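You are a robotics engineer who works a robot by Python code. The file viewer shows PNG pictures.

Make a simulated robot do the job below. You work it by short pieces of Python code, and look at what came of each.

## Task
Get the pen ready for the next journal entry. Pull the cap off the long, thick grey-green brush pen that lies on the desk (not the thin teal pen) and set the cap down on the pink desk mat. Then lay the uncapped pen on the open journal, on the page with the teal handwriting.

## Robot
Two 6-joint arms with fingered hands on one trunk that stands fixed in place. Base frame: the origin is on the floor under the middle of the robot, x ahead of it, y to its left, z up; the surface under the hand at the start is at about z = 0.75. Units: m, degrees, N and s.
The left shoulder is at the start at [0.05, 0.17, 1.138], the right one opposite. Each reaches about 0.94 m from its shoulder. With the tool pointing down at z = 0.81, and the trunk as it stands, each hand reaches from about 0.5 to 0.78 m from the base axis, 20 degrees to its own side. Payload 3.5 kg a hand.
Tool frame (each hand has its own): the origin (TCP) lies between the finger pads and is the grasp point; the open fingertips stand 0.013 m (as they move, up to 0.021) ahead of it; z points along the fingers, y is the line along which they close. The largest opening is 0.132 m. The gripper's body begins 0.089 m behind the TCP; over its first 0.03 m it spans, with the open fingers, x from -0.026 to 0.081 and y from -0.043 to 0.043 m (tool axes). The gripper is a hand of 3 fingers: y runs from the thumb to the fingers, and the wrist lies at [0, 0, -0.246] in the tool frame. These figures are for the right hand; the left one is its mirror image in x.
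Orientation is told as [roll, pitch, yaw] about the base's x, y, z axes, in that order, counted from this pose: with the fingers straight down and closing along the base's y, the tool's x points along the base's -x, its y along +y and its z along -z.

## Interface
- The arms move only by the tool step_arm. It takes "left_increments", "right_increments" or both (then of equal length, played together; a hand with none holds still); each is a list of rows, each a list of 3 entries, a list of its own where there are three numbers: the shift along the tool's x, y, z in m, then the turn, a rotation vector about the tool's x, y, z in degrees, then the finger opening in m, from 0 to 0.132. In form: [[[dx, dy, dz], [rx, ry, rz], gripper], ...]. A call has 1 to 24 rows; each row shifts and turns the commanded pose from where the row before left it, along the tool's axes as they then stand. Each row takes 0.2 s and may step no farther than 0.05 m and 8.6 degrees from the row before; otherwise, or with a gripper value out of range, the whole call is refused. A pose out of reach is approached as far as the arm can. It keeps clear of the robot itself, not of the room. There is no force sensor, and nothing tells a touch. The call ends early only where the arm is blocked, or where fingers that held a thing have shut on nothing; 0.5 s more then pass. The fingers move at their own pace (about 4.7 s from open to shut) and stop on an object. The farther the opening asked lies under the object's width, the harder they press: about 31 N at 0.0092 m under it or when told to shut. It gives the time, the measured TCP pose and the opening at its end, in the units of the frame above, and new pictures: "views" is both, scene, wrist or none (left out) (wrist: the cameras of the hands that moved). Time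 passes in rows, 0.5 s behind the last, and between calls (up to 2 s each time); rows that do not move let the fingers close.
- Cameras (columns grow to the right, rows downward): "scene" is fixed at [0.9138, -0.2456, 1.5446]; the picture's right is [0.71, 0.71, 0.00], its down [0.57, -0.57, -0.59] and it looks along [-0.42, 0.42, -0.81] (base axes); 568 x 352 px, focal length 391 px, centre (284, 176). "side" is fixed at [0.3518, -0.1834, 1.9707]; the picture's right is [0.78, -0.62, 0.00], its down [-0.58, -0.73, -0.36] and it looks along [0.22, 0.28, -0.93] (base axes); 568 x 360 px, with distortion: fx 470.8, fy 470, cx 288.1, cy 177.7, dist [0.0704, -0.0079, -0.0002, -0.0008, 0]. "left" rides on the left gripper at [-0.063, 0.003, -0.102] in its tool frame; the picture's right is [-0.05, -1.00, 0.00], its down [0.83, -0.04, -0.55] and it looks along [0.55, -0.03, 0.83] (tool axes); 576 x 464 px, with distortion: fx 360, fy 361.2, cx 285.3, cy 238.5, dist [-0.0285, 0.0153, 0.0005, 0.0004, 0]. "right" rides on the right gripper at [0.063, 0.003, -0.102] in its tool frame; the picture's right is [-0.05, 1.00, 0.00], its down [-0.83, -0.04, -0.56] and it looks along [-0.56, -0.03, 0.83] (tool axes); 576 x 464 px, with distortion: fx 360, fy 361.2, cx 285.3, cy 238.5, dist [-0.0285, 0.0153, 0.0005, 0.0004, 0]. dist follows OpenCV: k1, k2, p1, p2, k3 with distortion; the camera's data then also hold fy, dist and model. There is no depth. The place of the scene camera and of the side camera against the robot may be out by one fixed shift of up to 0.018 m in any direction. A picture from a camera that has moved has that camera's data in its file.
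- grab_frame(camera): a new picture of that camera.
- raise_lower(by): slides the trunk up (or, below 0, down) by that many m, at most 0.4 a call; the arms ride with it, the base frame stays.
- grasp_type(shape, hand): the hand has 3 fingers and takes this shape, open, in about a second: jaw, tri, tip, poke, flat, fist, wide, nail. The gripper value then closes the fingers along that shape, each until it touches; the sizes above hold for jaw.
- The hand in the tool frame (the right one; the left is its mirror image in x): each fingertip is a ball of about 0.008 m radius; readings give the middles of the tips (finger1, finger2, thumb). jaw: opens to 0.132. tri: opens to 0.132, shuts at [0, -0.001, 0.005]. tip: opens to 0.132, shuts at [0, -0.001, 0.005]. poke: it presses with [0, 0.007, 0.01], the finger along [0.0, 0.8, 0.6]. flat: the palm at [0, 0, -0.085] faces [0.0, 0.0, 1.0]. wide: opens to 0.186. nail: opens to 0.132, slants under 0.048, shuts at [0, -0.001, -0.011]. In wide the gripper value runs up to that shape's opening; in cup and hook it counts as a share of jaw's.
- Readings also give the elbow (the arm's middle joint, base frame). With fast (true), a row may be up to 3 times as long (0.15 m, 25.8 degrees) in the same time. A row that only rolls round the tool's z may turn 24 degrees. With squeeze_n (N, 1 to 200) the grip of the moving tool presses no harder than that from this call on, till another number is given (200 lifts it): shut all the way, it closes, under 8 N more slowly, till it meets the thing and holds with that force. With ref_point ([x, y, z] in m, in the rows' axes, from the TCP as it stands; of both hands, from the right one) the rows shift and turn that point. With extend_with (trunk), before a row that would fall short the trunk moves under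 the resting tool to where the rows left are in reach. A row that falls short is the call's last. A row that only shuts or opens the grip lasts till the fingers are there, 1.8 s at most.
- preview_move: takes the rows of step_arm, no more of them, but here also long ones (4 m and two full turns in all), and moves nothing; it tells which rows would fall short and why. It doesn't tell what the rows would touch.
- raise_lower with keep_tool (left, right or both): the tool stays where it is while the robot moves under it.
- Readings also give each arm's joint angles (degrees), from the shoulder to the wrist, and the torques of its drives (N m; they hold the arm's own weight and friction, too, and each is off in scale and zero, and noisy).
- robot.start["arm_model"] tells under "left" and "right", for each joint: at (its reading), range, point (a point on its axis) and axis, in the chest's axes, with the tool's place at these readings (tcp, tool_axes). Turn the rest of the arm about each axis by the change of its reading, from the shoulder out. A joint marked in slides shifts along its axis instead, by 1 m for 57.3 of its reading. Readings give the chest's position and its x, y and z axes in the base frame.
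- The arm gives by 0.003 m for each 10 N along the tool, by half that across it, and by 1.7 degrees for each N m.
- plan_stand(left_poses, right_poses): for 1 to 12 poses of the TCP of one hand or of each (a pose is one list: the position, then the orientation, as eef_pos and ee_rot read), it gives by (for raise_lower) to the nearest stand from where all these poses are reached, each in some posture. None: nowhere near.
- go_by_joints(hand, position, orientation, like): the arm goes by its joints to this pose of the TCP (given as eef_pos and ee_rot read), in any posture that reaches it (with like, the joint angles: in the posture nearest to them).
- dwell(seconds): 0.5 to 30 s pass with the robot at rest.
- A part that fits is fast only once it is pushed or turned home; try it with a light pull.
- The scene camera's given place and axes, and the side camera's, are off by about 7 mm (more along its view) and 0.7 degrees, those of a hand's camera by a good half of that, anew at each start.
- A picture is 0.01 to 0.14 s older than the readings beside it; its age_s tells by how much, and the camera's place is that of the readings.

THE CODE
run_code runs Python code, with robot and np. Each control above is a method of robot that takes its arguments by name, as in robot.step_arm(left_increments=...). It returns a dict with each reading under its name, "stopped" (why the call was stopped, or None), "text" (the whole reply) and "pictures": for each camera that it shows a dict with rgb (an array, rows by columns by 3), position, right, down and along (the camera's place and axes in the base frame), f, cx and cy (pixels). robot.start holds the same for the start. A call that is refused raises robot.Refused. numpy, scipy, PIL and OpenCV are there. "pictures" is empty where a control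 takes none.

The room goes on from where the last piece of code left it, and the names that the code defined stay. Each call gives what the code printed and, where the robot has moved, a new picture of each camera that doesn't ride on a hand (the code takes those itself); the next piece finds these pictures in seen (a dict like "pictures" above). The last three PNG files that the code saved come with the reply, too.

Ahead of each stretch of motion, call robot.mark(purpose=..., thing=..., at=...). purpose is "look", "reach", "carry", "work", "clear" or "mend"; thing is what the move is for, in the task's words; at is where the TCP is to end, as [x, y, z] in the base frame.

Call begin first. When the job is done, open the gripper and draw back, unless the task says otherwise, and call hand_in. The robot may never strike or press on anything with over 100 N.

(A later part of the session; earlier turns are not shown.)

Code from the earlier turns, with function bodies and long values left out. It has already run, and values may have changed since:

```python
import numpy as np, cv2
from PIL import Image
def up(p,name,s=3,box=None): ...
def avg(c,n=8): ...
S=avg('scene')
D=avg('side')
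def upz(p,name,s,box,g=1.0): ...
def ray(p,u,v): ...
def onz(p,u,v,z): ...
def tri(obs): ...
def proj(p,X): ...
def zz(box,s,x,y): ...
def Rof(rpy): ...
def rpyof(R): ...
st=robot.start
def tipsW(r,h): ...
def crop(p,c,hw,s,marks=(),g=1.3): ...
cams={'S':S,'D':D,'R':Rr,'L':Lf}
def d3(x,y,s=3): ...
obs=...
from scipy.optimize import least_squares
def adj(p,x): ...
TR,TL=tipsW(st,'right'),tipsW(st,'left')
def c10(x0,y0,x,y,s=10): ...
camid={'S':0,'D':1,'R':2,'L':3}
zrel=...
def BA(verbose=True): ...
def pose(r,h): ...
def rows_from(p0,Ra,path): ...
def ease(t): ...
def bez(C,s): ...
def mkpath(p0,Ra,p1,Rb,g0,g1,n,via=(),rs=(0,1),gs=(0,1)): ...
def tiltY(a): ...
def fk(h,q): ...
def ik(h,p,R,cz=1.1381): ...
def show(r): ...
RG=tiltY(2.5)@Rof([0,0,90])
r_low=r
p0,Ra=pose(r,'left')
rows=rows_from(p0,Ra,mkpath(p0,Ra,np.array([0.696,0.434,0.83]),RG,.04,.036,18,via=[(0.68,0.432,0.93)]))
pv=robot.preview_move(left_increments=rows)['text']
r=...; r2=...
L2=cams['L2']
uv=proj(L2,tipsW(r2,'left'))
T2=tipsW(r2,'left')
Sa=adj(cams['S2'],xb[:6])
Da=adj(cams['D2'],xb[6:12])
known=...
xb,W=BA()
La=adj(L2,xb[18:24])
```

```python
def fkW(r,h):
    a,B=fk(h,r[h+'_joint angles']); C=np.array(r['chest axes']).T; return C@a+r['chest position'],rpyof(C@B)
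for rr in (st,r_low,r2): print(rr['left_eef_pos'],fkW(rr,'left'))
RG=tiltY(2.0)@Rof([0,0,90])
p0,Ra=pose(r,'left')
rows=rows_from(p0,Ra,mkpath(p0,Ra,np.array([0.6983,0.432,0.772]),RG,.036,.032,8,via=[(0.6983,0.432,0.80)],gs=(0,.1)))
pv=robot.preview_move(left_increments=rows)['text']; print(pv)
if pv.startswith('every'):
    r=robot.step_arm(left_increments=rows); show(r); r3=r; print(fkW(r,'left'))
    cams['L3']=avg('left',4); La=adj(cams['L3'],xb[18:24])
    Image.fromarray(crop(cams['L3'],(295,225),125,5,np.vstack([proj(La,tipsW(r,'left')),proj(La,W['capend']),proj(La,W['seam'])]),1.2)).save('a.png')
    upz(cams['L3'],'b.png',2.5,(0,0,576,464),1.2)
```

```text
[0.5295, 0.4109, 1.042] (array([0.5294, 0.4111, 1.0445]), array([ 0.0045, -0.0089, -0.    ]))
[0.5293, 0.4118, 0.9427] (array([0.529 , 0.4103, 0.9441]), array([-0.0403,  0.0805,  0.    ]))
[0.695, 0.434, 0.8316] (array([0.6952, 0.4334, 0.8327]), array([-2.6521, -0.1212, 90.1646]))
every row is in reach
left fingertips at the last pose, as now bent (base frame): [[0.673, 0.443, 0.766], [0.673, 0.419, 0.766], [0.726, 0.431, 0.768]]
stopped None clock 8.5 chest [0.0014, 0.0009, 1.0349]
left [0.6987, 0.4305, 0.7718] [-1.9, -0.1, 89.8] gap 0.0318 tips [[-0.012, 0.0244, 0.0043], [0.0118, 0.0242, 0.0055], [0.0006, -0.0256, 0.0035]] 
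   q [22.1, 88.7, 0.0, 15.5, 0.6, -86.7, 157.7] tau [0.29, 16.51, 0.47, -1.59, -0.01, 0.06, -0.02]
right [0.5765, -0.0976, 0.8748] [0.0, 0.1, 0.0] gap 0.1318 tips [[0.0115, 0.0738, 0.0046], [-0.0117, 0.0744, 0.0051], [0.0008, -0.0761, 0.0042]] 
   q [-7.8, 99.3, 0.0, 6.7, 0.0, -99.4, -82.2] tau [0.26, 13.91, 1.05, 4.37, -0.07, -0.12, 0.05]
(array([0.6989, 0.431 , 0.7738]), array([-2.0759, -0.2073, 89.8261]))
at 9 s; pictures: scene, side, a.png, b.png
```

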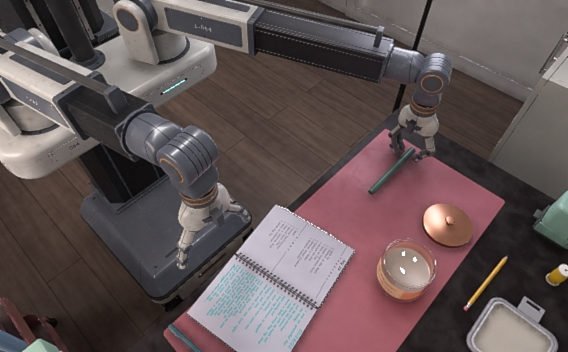

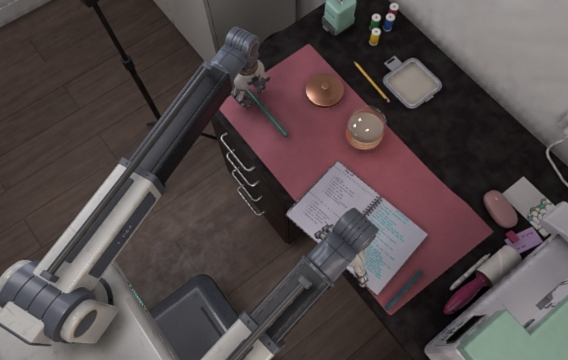

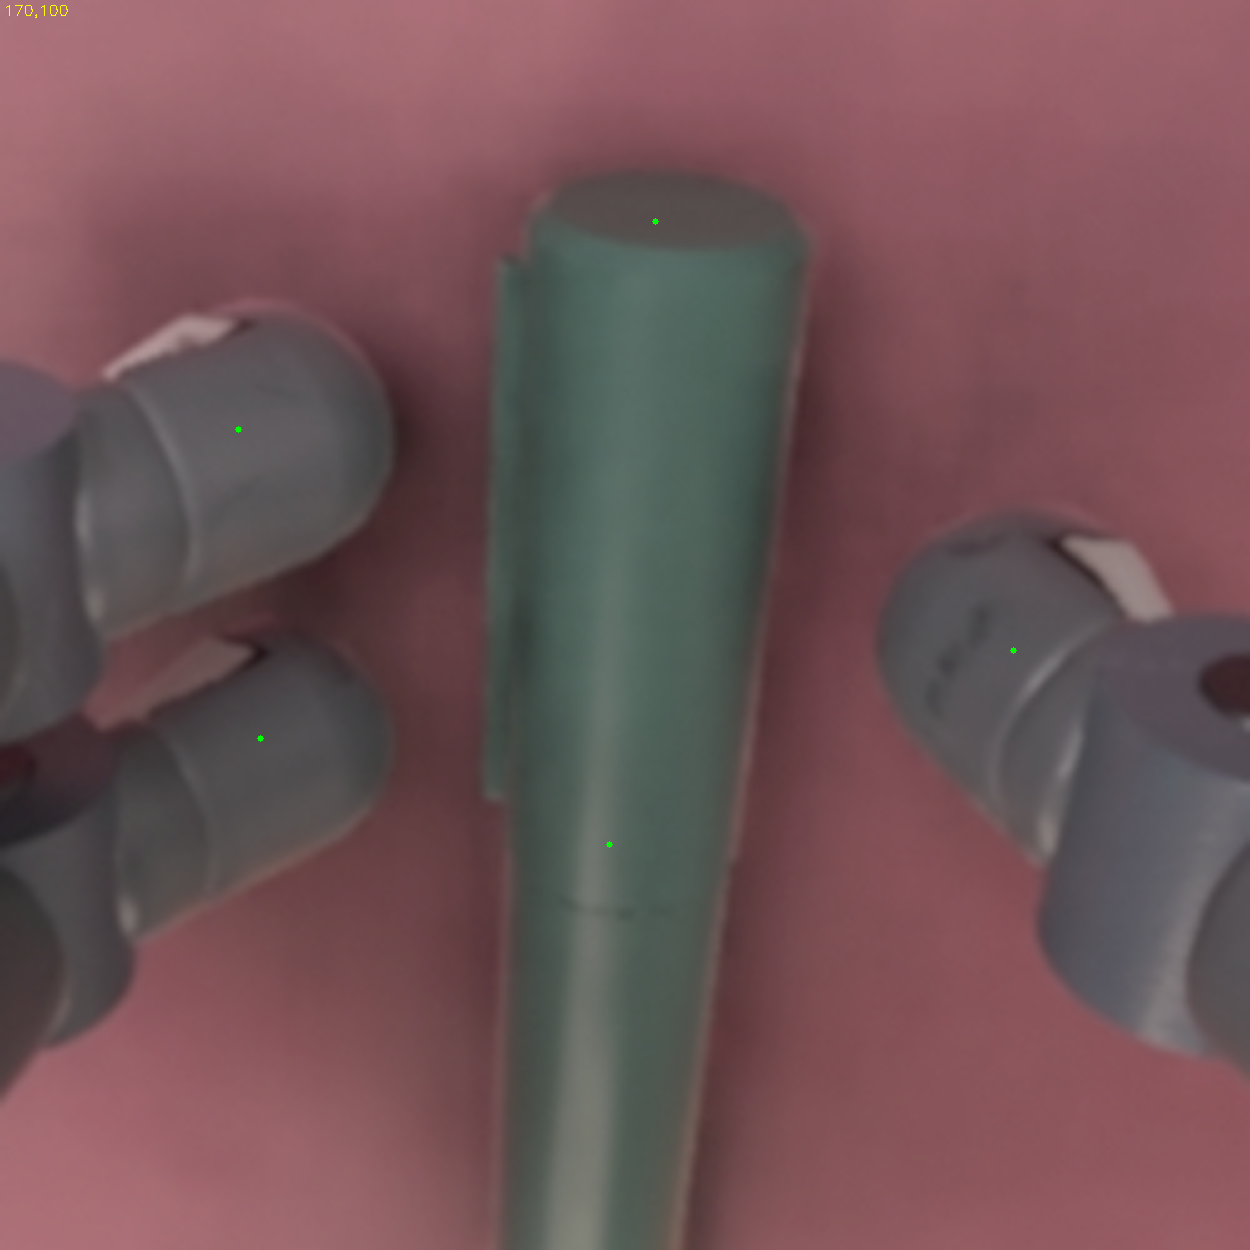

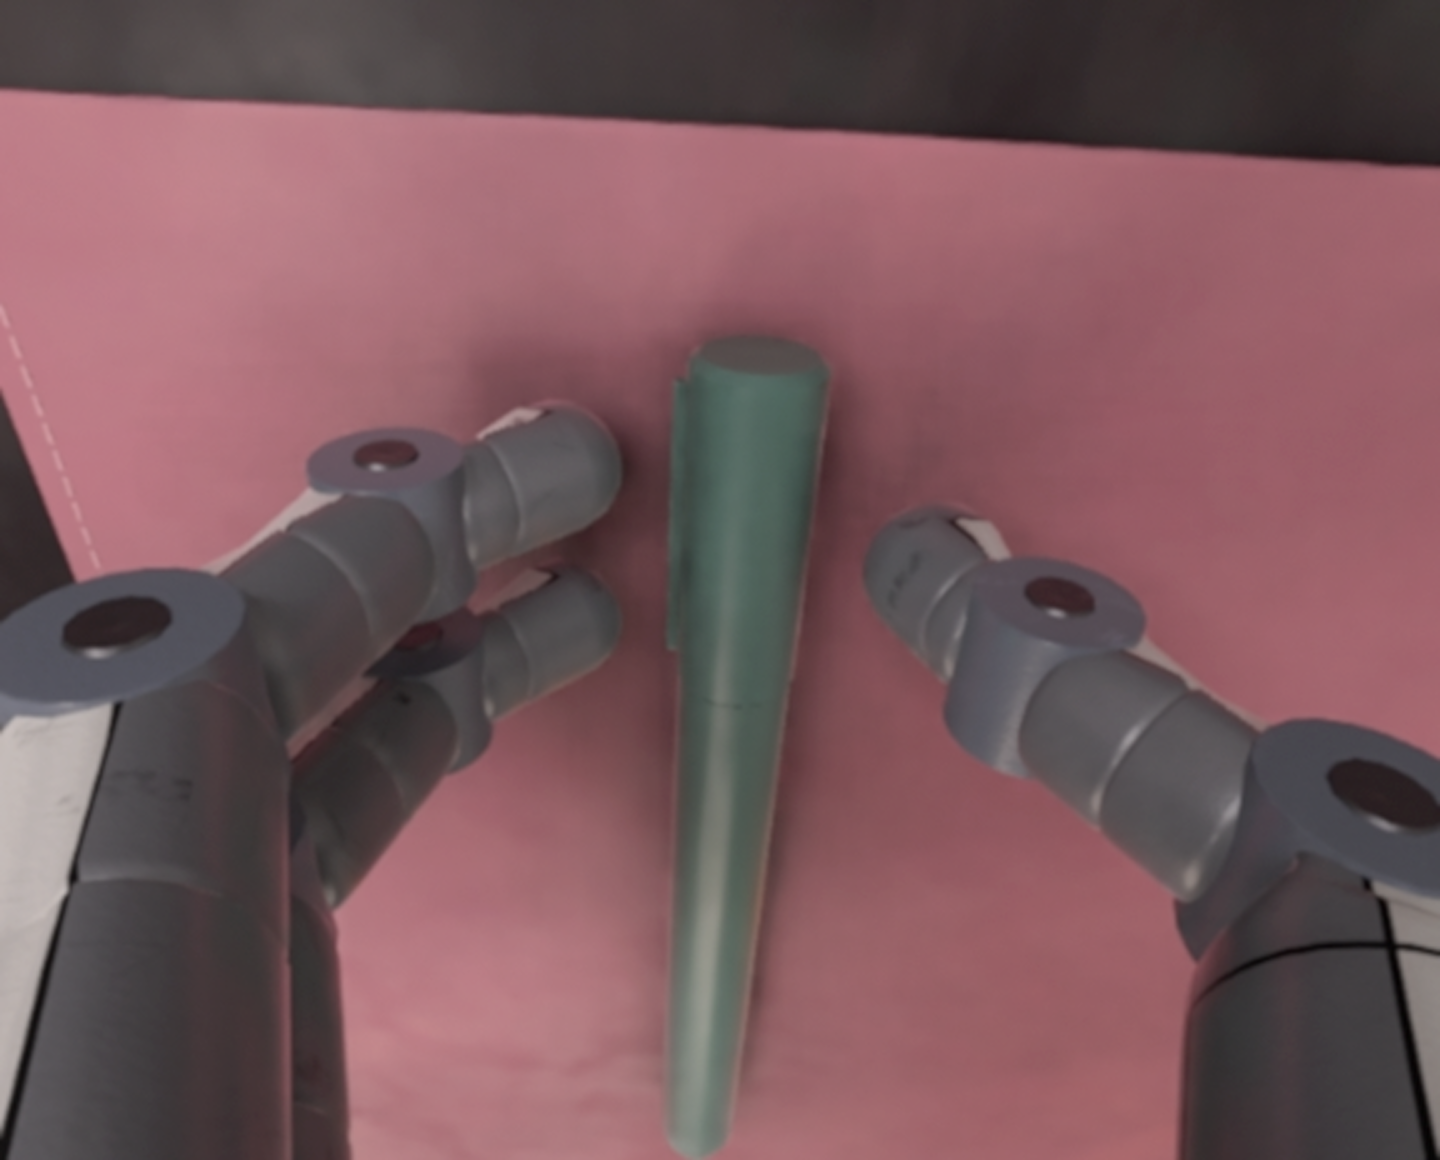

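```python
p0,Ra=pose(r,'left')
path=mkpath(p0,Ra,p0+[0.0005,0.001,-0.005],Ra,.032,.032,2)
path+= [(path[-1][0],Ra,0.0)]*2
r=robot.step_arm(left_increments=rows_from(p0,Ra,path),squeeze_n=15); show(r); r4=r; print(fkW(r,'left')); print(r['text'][:300])
cams['L4']=avg('left',4); La=adj(cams['L4'],xb[18:24])
Image.fromarray(crop(cams['L4'],(295,225),125,5,np.vstack([proj(La,tipsW(r,'left')),proj(La,W['capend']),proj(La,W['seam'])]),1.2)).save('a.png')
```

```text
stopped None clock 10.7 chest [0.0014, 0.0009, 1.0349]
left [0.6977, 0.4318, 0.7674] [-2.0, -0.2, 89.9] gap 0.0158 tips [[-0.0123, 0.0131, 0.0053], [0.0115, 0.0145, 0.0054], [0.0004, -0.0175, 0.0044]] 
   q [22.2, 88.3, 0.0, 15.5, 0.6, -86.3, 157.6] tau [-0.44, 15.96, 0.54, -1.71, 0.1, -0.01, -0.05]
right [0.5765, -0.0976, 0.8749] [0.0, 0.1, 0.0] gap 0.1318 tips [[0.0115, 0.0738, 0.0046], [-0.0117, 0.0744, 0.0051], [0.0008, -0.0761, 0.0042]] 
   q [-7.8, 99.3, 0.0, 6.7, 0.0, -99.4, -82.2] tau [0.22, 13.97, 1.05, 4.32, -0.04, -0.19, 0.03]
(array([0.6984, 0.4321, 0.769 ]), array([-2.0812, -0.2111, 89.8304]))
clock: 10.7
left_eef_pos: [0.6977, 0.4318, 0.7674]
left_ee_rot: [-2.0, -0.2, 89.9]
left_finger_gap: 0.0158
left_shape: jaw
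left_fingertips: [[-0.0123, 0.0131, 0.0053], [0.0115, 0.0145, 0.0054], [0.0004, -0.0175, 0.0044]]
left_joint angles: [22.2, 88.3, 0.0, 15.5, 0.6, -86.3, 157.6]
left_joint torque
at 11 s; pictures: scene, side, a.png
```

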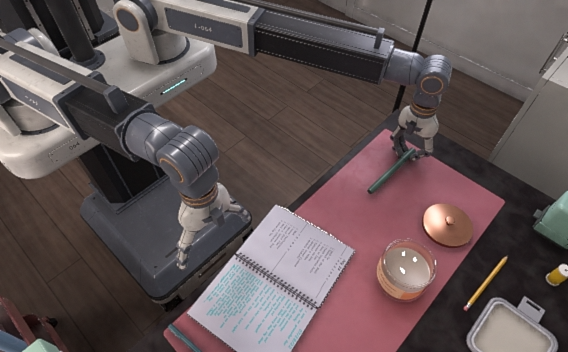

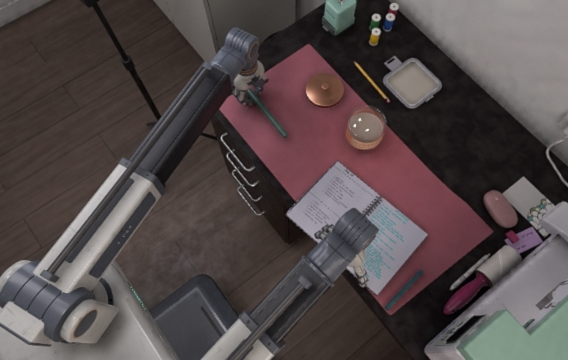

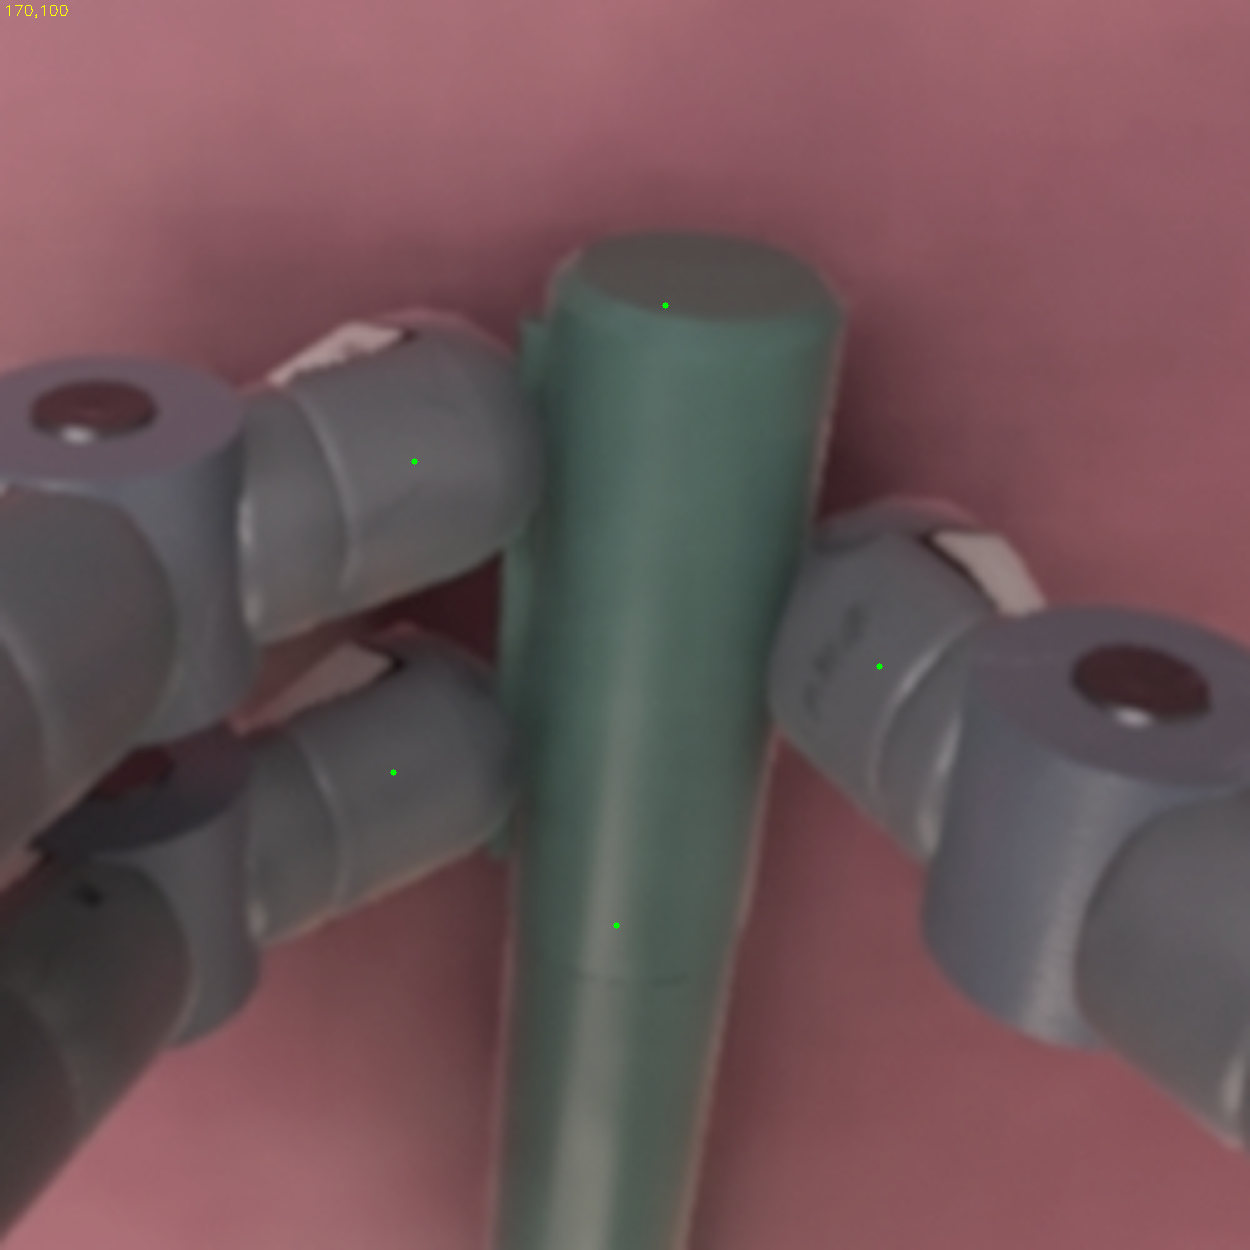

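```python
Sa=adj(S,xb[:6])
for px in ((515,558),(550,535),(500,480),(530,455)):
    o,d=ray(Sa,*c10(125,100,*px,6)); X=o+d*(-0.0976-o[1])/d[1]; print(X-st['right_eef_pos'])
pl,Rl=pose(r,'left'); pr,Rr_=pose(r,'right')
PL=np.array([0.655,0.29,0.815]); RL=Rof([0,0,82])
RR=Rof([0,0,80]); PR=PL+RR[:,0]*0.12
pathL=mkpath(pl,Rl,PL,RL,0,0,20,via=[pl+[0,0,0.045],pl+[-0.005,-0.02,0.05]],rs=(.25,1))
pathR=mkpath(pr,Rr_,PR+[0,-0.004,0.045],RR,.04,.04,20,rs=(0,.85))
rl,rr=rows_from(pl,Rl,pathL),rows_from(pr,Rr_,pathR)
print(PR,max(np.linalg.norm(x[0]) for x in rl),max(np.linalg.norm(x[1]) for x in rr))
print(robot.preview_move(left_increments=rl+[[[0,0,0],[0,0,0],0]]*2,right_increments=rr+[[[-0.002,0,0.0225],[0,0,0],0.04]]*2)['text'])
```

```text
[ 0.0412 -0.      0.1001]
[ 0.0611 -0.      0.1301]
[ 0.0447 -0.      0.136 ]
[ 0.0615 -0.      0.1615]
[0.6342 0.1718 0.815 ] 0.01626347397053729 7.050686447388262
every row is in reach
left fingertips at the last pose, as now bent (base frame): [[0.644, 0.304, 0.809], [0.641, 0.28, 0.809], [0.673, 0.288, 0.81]]
right fingertips at the last pose, as now bent (base frame): [[0.559, 0.172, 0.811], [0.563, 0.196, 0.811], [0.708, 0.158, 0.812]]
at 11 s; pictures: scene, side
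```

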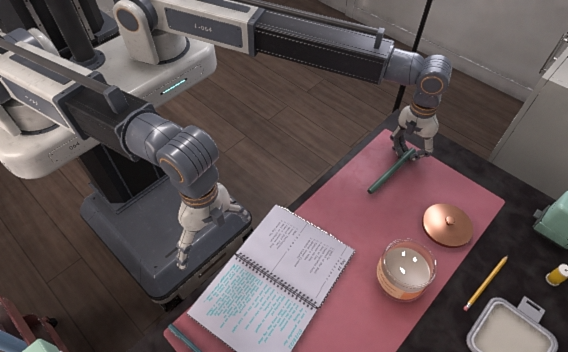

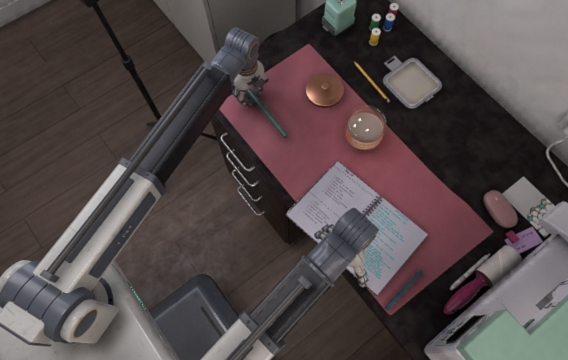

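```python
PRh=PL+RR[:,0]*0.138+[0,0,0.04]
pathR=mkpath(pr,Rr_,PRh,RR,.038,.038,20,rs=(0,.85))
rr=rows_from(pr,Rr_,pathR)
robot.mark(purpose='carry',thing='grey-green brush pen',at=[float(v) for v in PL])
r=robot.step_arm(left_increments=rl,right_increments=rr); show(r); r5=r
cams['L5']=avg('left',4);cams['R5']=avg('right',4);cams['S5']=avg('scene');cams['D5']=avg('side')
upz(cams['L5'],'a.png',2.5,(0,0,576,464),1.2);upz(cams['R5'],'b.png',2.5,(0,0,576,464),1.3)
Image.fromarray(np.hstack([crop(cams['S5'],(340,150),85,5),crop(cams['D5'],(280,140),85,5)])).save('c.png')
```

```text
stopped None clock 15.9 chest [0.0015, 0.0011, 1.0349]
left [0.6571, 0.2908, 0.8155] [0.2, 0.2, 82.0] gap 0.0158 tips [[-0.0123, 0.0131, 0.0053], [0.0115, 0.0145, 0.0054], [0.0004, -0.0175, 0.0044]] 
   q [11.3, 92.5, 0.0, 11.4, 0.0, -92.7, 160.6] tau [0.09, 14.97, 0.55, 0.33, -0.08, -0.03, -0.04]
right [0.6314, 0.1544, 0.8565] [-0.1, -0.1, 79.9] gap 0.039 tips [[0.0125, 0.0273, 0.0049], [-0.0115, 0.0276, 0.0045], [0.0004, -0.0281, 0.0037]] 
   q [-29.2, 95.9, 0.0, 14.1, -0.1, -95.7, -140.8] tau [0.8, 17.41, 1.02, 3.21, -0.05, -0.18, 0.05]
at 16 s; pictures: scene, side, a.png, b.png, c.png
```

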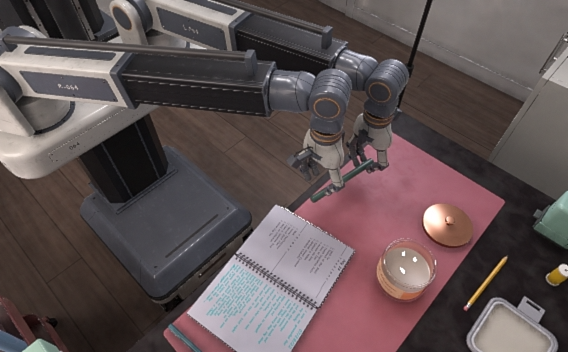

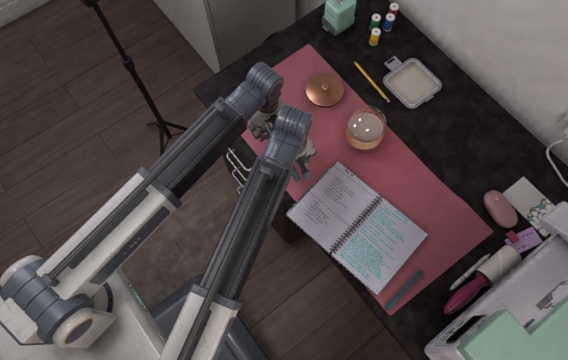

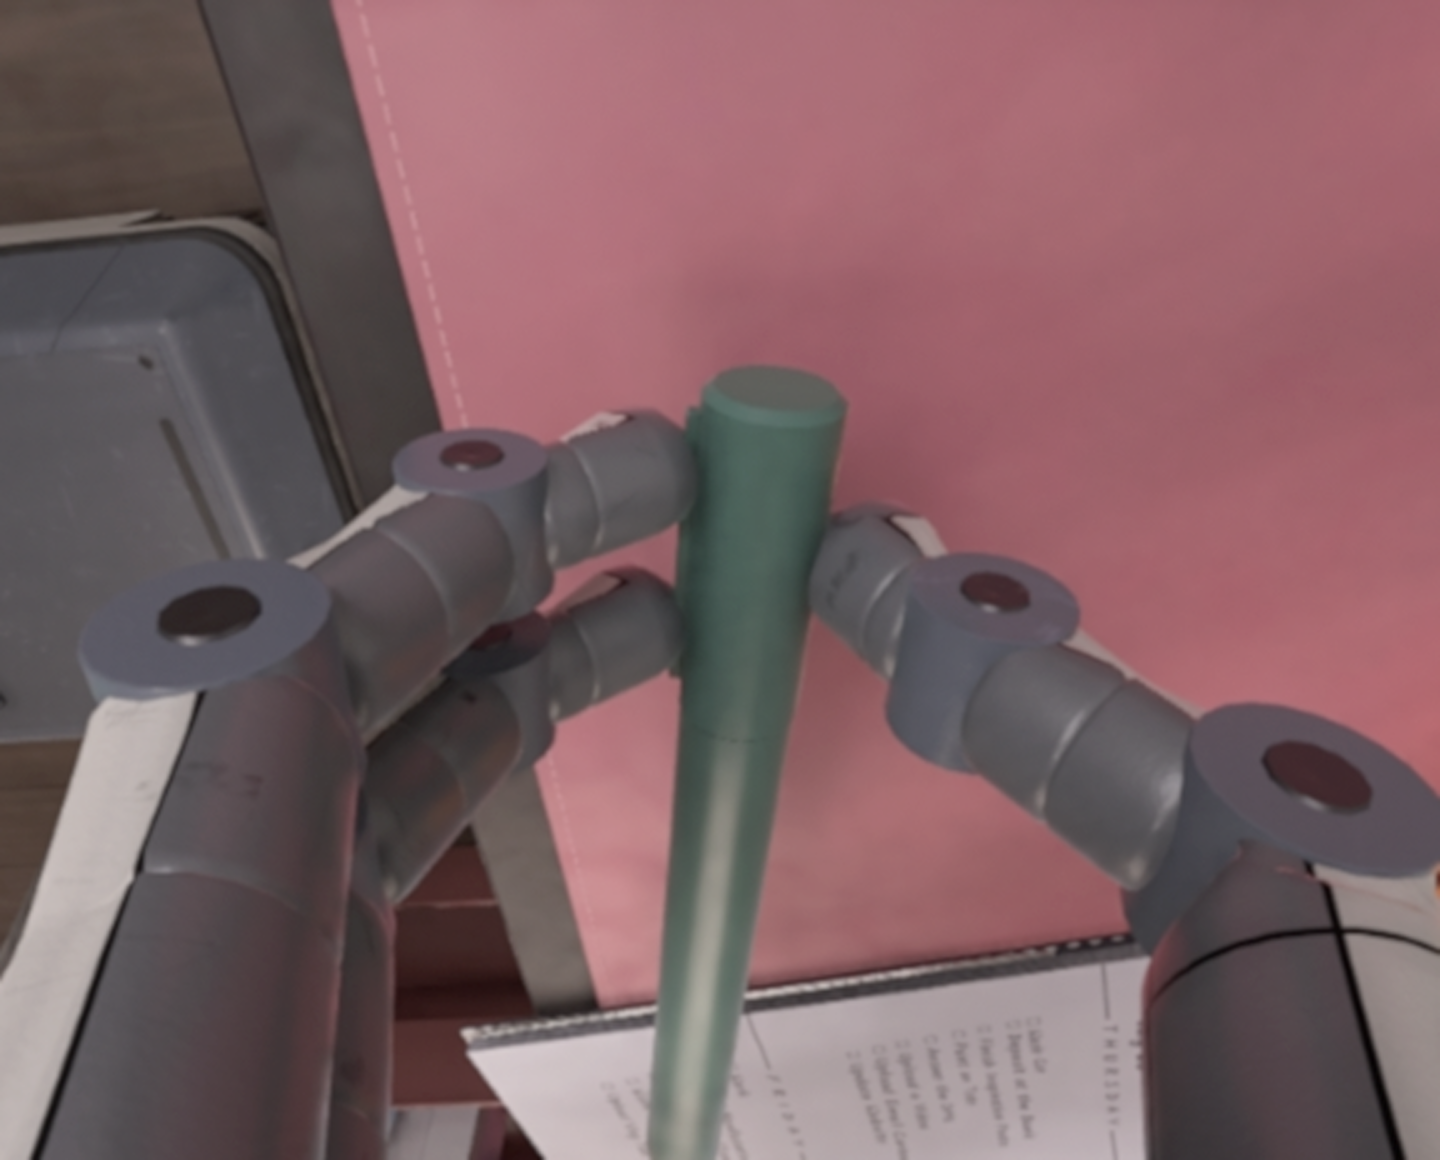

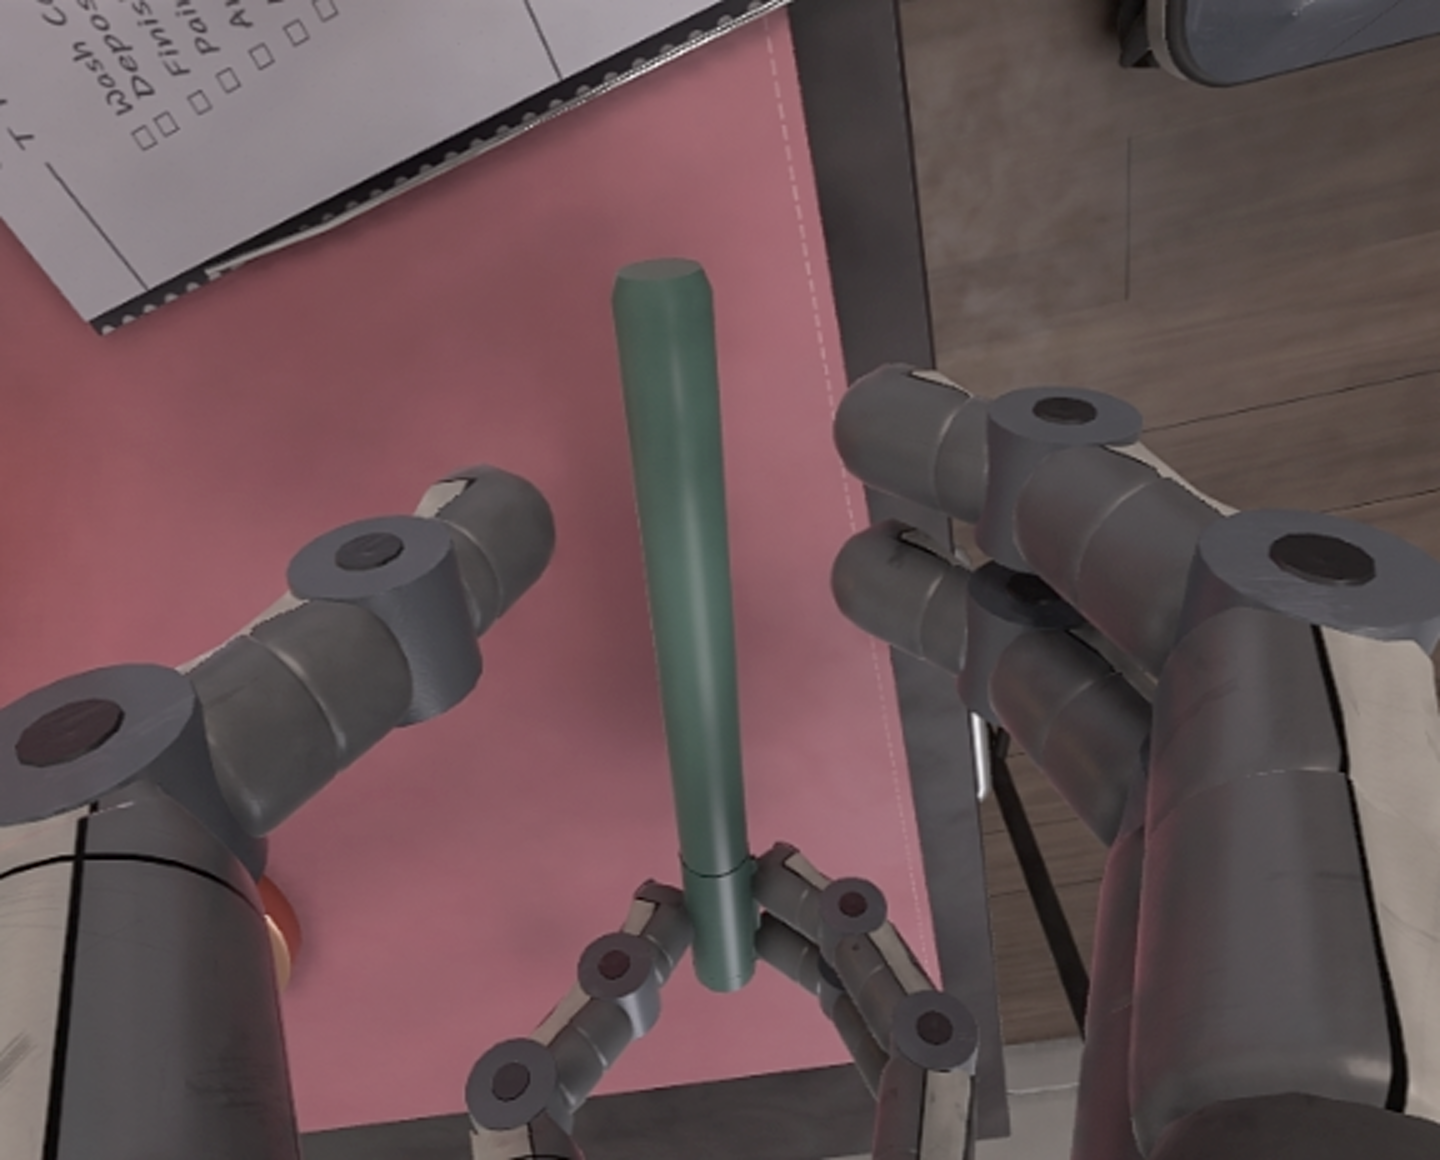

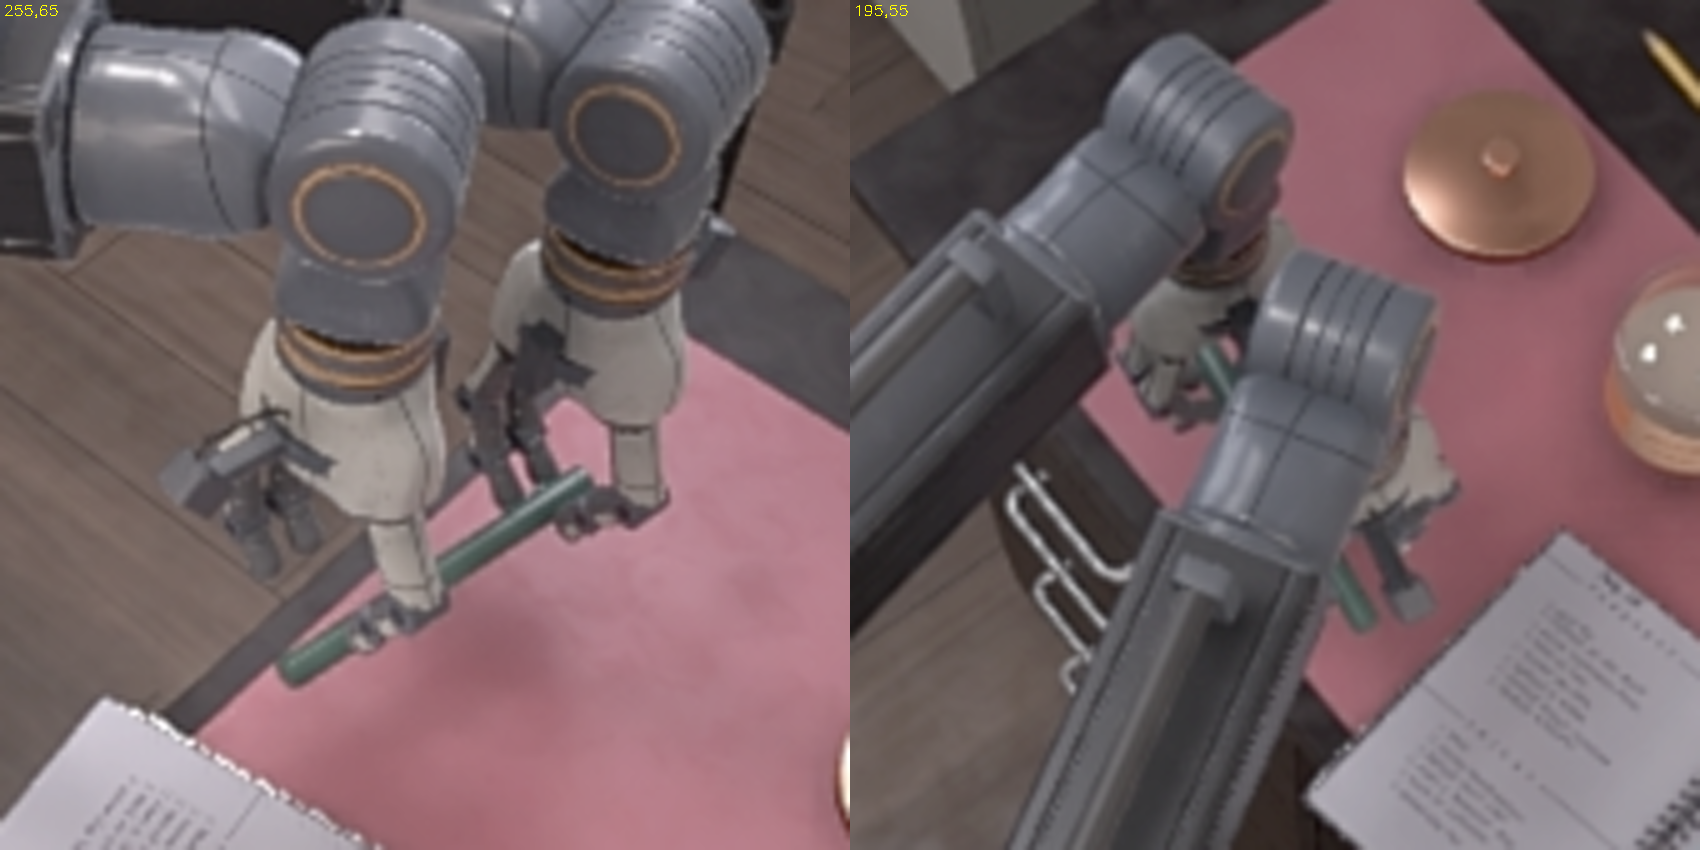

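```python
q=lambda x,y:d3(x,y,2.5)
T5=tipsW(r5,'right')
known+=[('R5',T5[0],q(897,427),1.5),('R5',T5[1],q(890,578),1.5),('R5',T5[2],q(486,535),1.5)]
obs['capend']['L3']=c10(170,100,670,211,5); obs['seam']['L3']=c10(170,100,622,843,5)
obs['butt5']={'R5':q(661,270),'S5':c10(255,65,286,673,5),'D5':c10(195,55,515,622,5)}
obs['seam5']={'R5':q(714,849),'L5':q(737,707)}
obs['cap5']={'R5':q(724,968),'L5':q(774,388),'S5':c10(255,65,587,478,5)}
del obs['jFL']['L2']; obs['jFL']['R5']=q(88,322); obs['jNL']['L5']=q(468,1052)
for i,(a,b) in enumerate([((148,289),(1102,963)),((47,163),(1109,1019)),((562,78),(748,1013)),((145,137),(1034,1022)),((296,33),(905,1046))]):
    obs[f'pg{i}']={'R5':q(*a),'L5':q(*b)}
def BA2():
    names=list(obs); hv=[k for k in cams if k[0] in 'RL' and any(k in o for o in obs.values())]
    X0=np.array([W[n] if n in W else onz(cams[list(obs[n])[0]],*list(obs[n].values())[0],.78) for n in names]); nh=len(hv)
    page=[n for n in names if n[:2] in('jN','jF','pg','li','bo','da')]
    def res(x):
        C={k:adj(cams[k],x[6*camid[k[0]]:6*camid[k[0]]+6]) for k in cams}; z,zp=x[24:26]; E=x[26:26+6*nh].reshape(-1,6); X=x[26+6*nh:].reshape(-1,3); r=[]
        for c,Xk,uv,s in known: r+=list((proj(C[c],Xk)[0]-uv)/s)
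        for k,e in zip(hv,E): C[k]=adj(C[k],e); r+=list(e[:3]/.0007)+list(e[3:]/np.radians(.1))
        for n,Xn in zip(names,X):
            for c,uv in obs[n].items(): r+=list((proj(C[c],Xn)[0]-uv)/(.5 if c[0] in 'SD' else .7))
            if n in zrel: r.append((Xn[2]-z-zrel[n])/.001)
            if n in page: r.append((Xn[2]-zp)/.0015)
        for i in range(4):
            r+=list(x[6*i:6*i+3]/(.012 if i<2 else .004)); r+=list(x[6*i+3:6*i+6]/np.radians(.6 if i<2 else .45))
        return np.array(r)
    s=least_squares(res,np.r_[xb[:24],.753,.76,np.zeros(6*nh),X0.ravel()],loss='soft_l1',f_scale=2,x_scale=.01,max_nfev=15)
    sd=np.sqrt(np.diag(np.linalg.inv(s.jac.T@s.jac))); x=s.x; Wn=dict(zip(names,x[26+6*nh:].reshape(-1,3)))
    print('cost',s.cost,'zmat,zpage',x[24:26],sd[24:26])
    for i in range(4): print(x[6*i:6*i+3],np.degrees(x[6*i+3:6*i+6]))
    for k,e in zip(hv,x[26:26+6*nh].reshape(-1,6)): print(k,adj(cams[k],e)['position']-cams[k]['position'])
    for n,e in zip(names,sd[26+6*nh:].reshape(-1,3)): print(n,Wn[n],e)
    return x,Wn
zrel.update(capend=.0084,seam=.0084)
xb,W=BA2()
ax=W['butt5']-W['cap5']; print(np.linalg.norm(ax)); ax/=np.linalg.norm(ax); print(ax,np.degrees(np.arctan2(-ax[1],-ax[0])),np.degrees(np.arcsin(ax[2])))
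```

```text
cost 1291.5795305534702 zmat,zpage [0.754  0.7637] [0.001  0.0017]
[ 0.0004  0.0039 -0.0078] [0.0874 0.3036 1.0929]
[ 0.0021  0.008  -0.0014] [-0.2982 -0.2391 -0.2791]
[0.0002 0.0028 0.0002] [-0.4096  0.7313  0.6483]
[-0.0034 -0.0008  0.003 ] [ 0.0044 -0.0806 -0.1321]
R [0.0006 0.0001 0.0003]
L [-0.0003 -0.0001 -0.    ]
R1 [ 0.0004 -0.0003  0.0002]
L2 [ 0.0002 -0.0002 -0.0005]
L3 [-0.0007 -0.0003 -0.0003]
L5 [0.0008 0.0026 0.0044]
R5 [ 0.0013 -0.0019 -0.0006]
matNL [0.6002 0.4801 0.7535] [0.0009 0.0008 0.0013]
matFL [0.948  0.4789 0.7538] [0.0014 0.0019 0.0014]
matNR [ 0.6001 -0.2706  0.7529] [0.0011 0.0015 0.0013]
matFR [ 0.9568 -0.2775  0.754 ] [0.0026 0.0018 0.0014]
jNL [0.5576 0.0882 0.7607] [0.0008 0.0013 0.0019]
jFL [0.7658 0.1216 0.757 ] [0.0013 0.0011 0.0021]
jNR [ 0.6085 -0.2149  0.7599] [0.0011 0.0013 0.0016]
jFR [ 0.8124 -0.1798  0.7632] [0.0021 0.0013 0.0018]
knob [0.8783 0.3218 0.7802] [0.0012 0.0024 0.0035]
eraser [1.005  0.1783 0.7547] [0.0015 0.0016 0.0014]
ptip [1.0136 0.3455 0.755 ] [0.0014 0.0018 0.0014]
tealN [ 0.6036 -0.2524  0.76  ] [0.0011 0.0014 0.0013]
tealF [ 0.7364 -0.239   0.759 ] [0.0016 0.0015 0.0014]
deskNL [0.5795 0.5682 0.7508] [0.0015 0.0018 0.0014]
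capend [0.6999 0.4563 0.7635] [0.0006 0.0007 0.0012]
seam [0.7001 0.4078 0.763 ] [0.0006 0.001  0.0014]
butt [0.6995 0.2711 0.7623] [0.0009 0.0011 0.0011]
jNM [ 0.581  -0.0666  0.7659] [0.001  0.0008 0.0026]
jFM [ 0.786  -0.0323  0.7655] [0.0026 0.0013 0.0024]
line1 [0.658  0.0173 0.7621] [0.0015 0.0013 0.0023]
line2 [ 0.7717 -0.0153  0.7624] [0.0024 0.0013 0.0023]
box [0.5968 0.064  0.7637] [0.001  0.0016 0.0022]
dash [ 0.6142 -0.1751  0.7632] [0.0012 0.0012 0.0022]
butt5 [0.6353 0.1356 0.781 ] [0.0019 0.0035 0.0151]
seam5 [0.6606 0.2936 0.7833] [0.0095 0.0455 0.0401]
cap5 [0.6681 0.3483 0.7816] [0.0049 0.0305 0.0239]
pg0 [0.7365 0.116  0.7767] [0.0074 0.0017 0.0113]
pg1 [0.7417 0.0913 0.7766] [0.0073 0.0011 0.0107]
pg2 [0.6445 0.1004 0.7767] [0.0012 0.0011 0.0089]
pg3 [0.7217 0.0916 0.7766] [0.006  0.0011 0.0104]
pg4 [0.6872 0.0833 0.7765] [0.0035 0.0011 0.0091]
0.2152183868303502
[-0.1526 -0.9883 -0.0026] 81.2227061933901 -0.15079543225279898
at 16 s; pictures: none, as the robot has not moved
```

```python
def cam(k): return adj(cams[k],xb[6*camid[k[0]]:6*camid[k[0]]+6])
for n in ['butt5','seam5','cap5']+[f'pg{i}' for i in range(5)]:
    W[n],e=tri([(cam(c),*uv) for c,uv in obs[n].items()]); print(n,W[n],np.round(e,4))
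xb,W=BA2()
ax=W['butt5']-W['cap5']; print(np.linalg.norm(ax)); ax/=np.linalg.norm(ax); print(ax,np.degrees(np.arctan2(-ax[1],-ax[0])),np.degrees(np.arcsin(ax[2])))
```

```text
butt5 [0.6306 0.1323 0.8121] [0.0018 0.0002 0.002 ]
seam5 [0.6537 0.2656 0.813 ] [0.0004 0.0004]
cap5 [0.662  0.3141 0.8133] [0.0007 0.0007 0.0005]
pg0 [0.7454 0.12   0.7618] [0.0005 0.0005]
pg1 [0.751  0.093  0.7623] [0.0008 0.0008]
pg2 [0.6453 0.1032 0.7616] [0. 0.]
pg3 [0.7291 0.0935 0.7625] [0.0007 0.0007]
pg4 [0.6914 0.0845 0.7631] [0.0005 0.0005]
cost 45.22825482922543 zmat,zpage [0.7535 0.7594] [0.001 0.001]
[-0.0005  0.0031 -0.0078] [0.0632 0.3251 1.1232]
[ 0.0039  0.0101 -0.0016] [-0.2164 -0.3216 -0.2543]
[0.001  0.0032 0.0006] [-0.2576  0.5175  0.5846]
[-0.0036 -0.0008  0.0062] [ 0.2252 -0.0783 -0.223 ]
R [0.0005 0.0002 0.0004]
L [-0.  0.  0.]
R1 [ 0.     -0.0002 -0.0002]
L2 [0.0001 0.0002 0.0001]
L3 [-0.0006 -0.0002 -0.0002]
L5 [0.0006 0.0001 0.    ]
R5 [-0.0004  0.0001  0.0002]
matNL [0.6006 0.4795 0.753 ] [0.0009 0.0007 0.0012]
matFL [0.9481 0.4788 0.7534] [0.0014 0.0019 0.0014]
matNR [ 0.5996 -0.2709  0.7528] [0.001  0.0014 0.0012]
matFR [ 0.9563 -0.2779  0.7533] [0.0024 0.0017 0.0013]
jNL [0.5579 0.0886 0.7588] [0.0007 0.0009 0.0011]
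jFL [0.7638 0.1235 0.7585] [0.001  0.0009 0.0014]
jNR [ 0.6079 -0.2152  0.7595] [0.001  0.0011 0.0013]
jFR [ 0.814  -0.1807  0.7604] [0.0019 0.0012 0.0015]
knob [0.8781 0.3213 0.7804] [0.0012 0.0024 0.0035]
eraser [1.0047 0.178  0.7544] [0.0014 0.0015 0.0014]
ptip [1.0135 0.3453 0.7547] [0.0014 0.0017 0.0014]
tealN [ 0.6032 -0.2527  0.7599] [0.0011 0.0013 0.0013]
tealF [ 0.7365 -0.2393  0.7585] [0.0015 0.0014 0.0013]
deskNL [0.5796 0.568  0.7505] [0.0014 0.0017 0.0013]
capend [0.6996 0.4558 0.763 ] [0.0006 0.0006 0.0012]
seam [0.6999 0.408  0.7622] [0.0006 0.001  0.0013]
butt [0.6994 0.2717 0.7612] [0.0008 0.0011 0.001 ]
jNM [ 0.5822 -0.0661  0.7595] [0.0008 0.0008 0.0018]
jFM [ 0.7906 -0.0314  0.7598] [0.0022 0.0012 0.0017]
line1 [0.6588 0.0178 0.7592] [0.0013 0.0012 0.0018]
line2 [ 0.7732 -0.0151  0.7593] [0.002  0.0012 0.0017]
box [0.5976 0.0658 0.7594] [0.0009 0.0014 0.0017]
dash [ 0.6151 -0.1763  0.7596] [0.0011 0.0011 0.0018]
butt5 [0.6303 0.1306 0.8137] [0.0006 0.0009 0.0026]
seam5 [0.6537 0.2662 0.8122] [0.0006 0.0008 0.0008]
cap5 [0.6614 0.3136 0.813 ] [0.0006 0.0007 0.001 ]
pg0 [0.7458 0.1203 0.7595] [0.0009 0.0008 0.0011]
pg1 [0.7516 0.0931 0.7597] [0.0009 0.0009 0.0012]
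pg2 [0.6454 0.1035 0.7589] [0.0006 0.0008 0.0012]
pg3 [0.7296 0.0936 0.7597] [0.0008 0.0009 0.0012]
pg4 [0.6918 0.0845 0.76  ] [0.0007 0.0008 0.0012]
0.18567683607926724
[-0.1675 -0.9859  0.0042] 80.35756186531842 0.23837161455247718
at 16 s; pictures: none, as the robot has not moved
```

```python
axh=np.array([ax[0],ax[1],0]);axh/=np.linalg.norm(axh)
G=W['seam5']+axh*0.099; G[2]=0.8126+0.004
RR=Rof([0,0,80.4]); pr,Rr_=pose(r,'right')
robot.mark(purpose='reach',thing='barrel of the grey-green brush pen',at=[float(v) for v in G])
rr=rows_from(pr,Rr_,mkpath(pr,Rr_,G,RR,.032,.032,6,via=[G+[0,0,0.02]]))
pv=robot.preview_move(right_increments=rr)['text']; print(G,pv)
if pv.startswith('every'):
    r=robot.step_arm(right_increments=rr); show(r); r6=r
    cams['R6']=avg('right',4);cams['L6']=avg('left',4);cams['S6']=avg('scene')
    Ra6=cam('R6');La6=cam('L6')
    Image.fromarray(crop(cams['R6'],(280,250),200,3,np.vstack([proj(Ra6,tipsW(r,'right')),proj(Ra6,W['butt5']),proj(Ra6,W['seam5'])]),1.3)).save('a.png')
    Image.fromarray(crop(cams['L6'],(280,400),64,8,proj(La6,tipsW(r,'right')),1.3)).save('b.png')
    Image.fromarray(crop(cams['S6'],(340,150),85,5)).save('c.png')
```

```text
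[0.6371 0.1686 0.8166] every row is in reach
right fingertips at the last pose, as now bent (base frame): [[0.607, 0.16, 0.811], [0.611, 0.184, 0.811], [0.663, 0.163, 0.812]]
stopped None clock 17.5 chest [0.0015, 0.0011, 1.0349]
left [0.6571, 0.2908, 0.8155] [0.2, 0.2, 82.0] gap 0.0158 tips [[-0.0123, 0.0131, 0.0053], [0.0115, 0.0145, 0.0054], [0.0004, -0.0175, 0.0044]] 
   q [11.3, 92.5, 0.0, 11.4, 0.0, -92.7, 160.6] tau [0.03, 14.89, 0.62, 0.57, -0.09, -0.04, -0.03]
right [0.6352, 0.1674, 0.8155] [0.0, 0.1, 80.4] gap 0.0312 tips [[0.0109, 0.0235, 0.0042], [-0.0116, 0.0243, 0.0044], [-0.0003, -0.025, 0.0039]] 
   q [-30.0, 92.4, 0.0, 14.6, -0.1, -92.4, -140.5] tau [0.66, 16.97, 1.12, 1.8, -0.06, -0.02, 0.04]
at 18 s; pictures: scene, side, a.png, b.png, c.png
```

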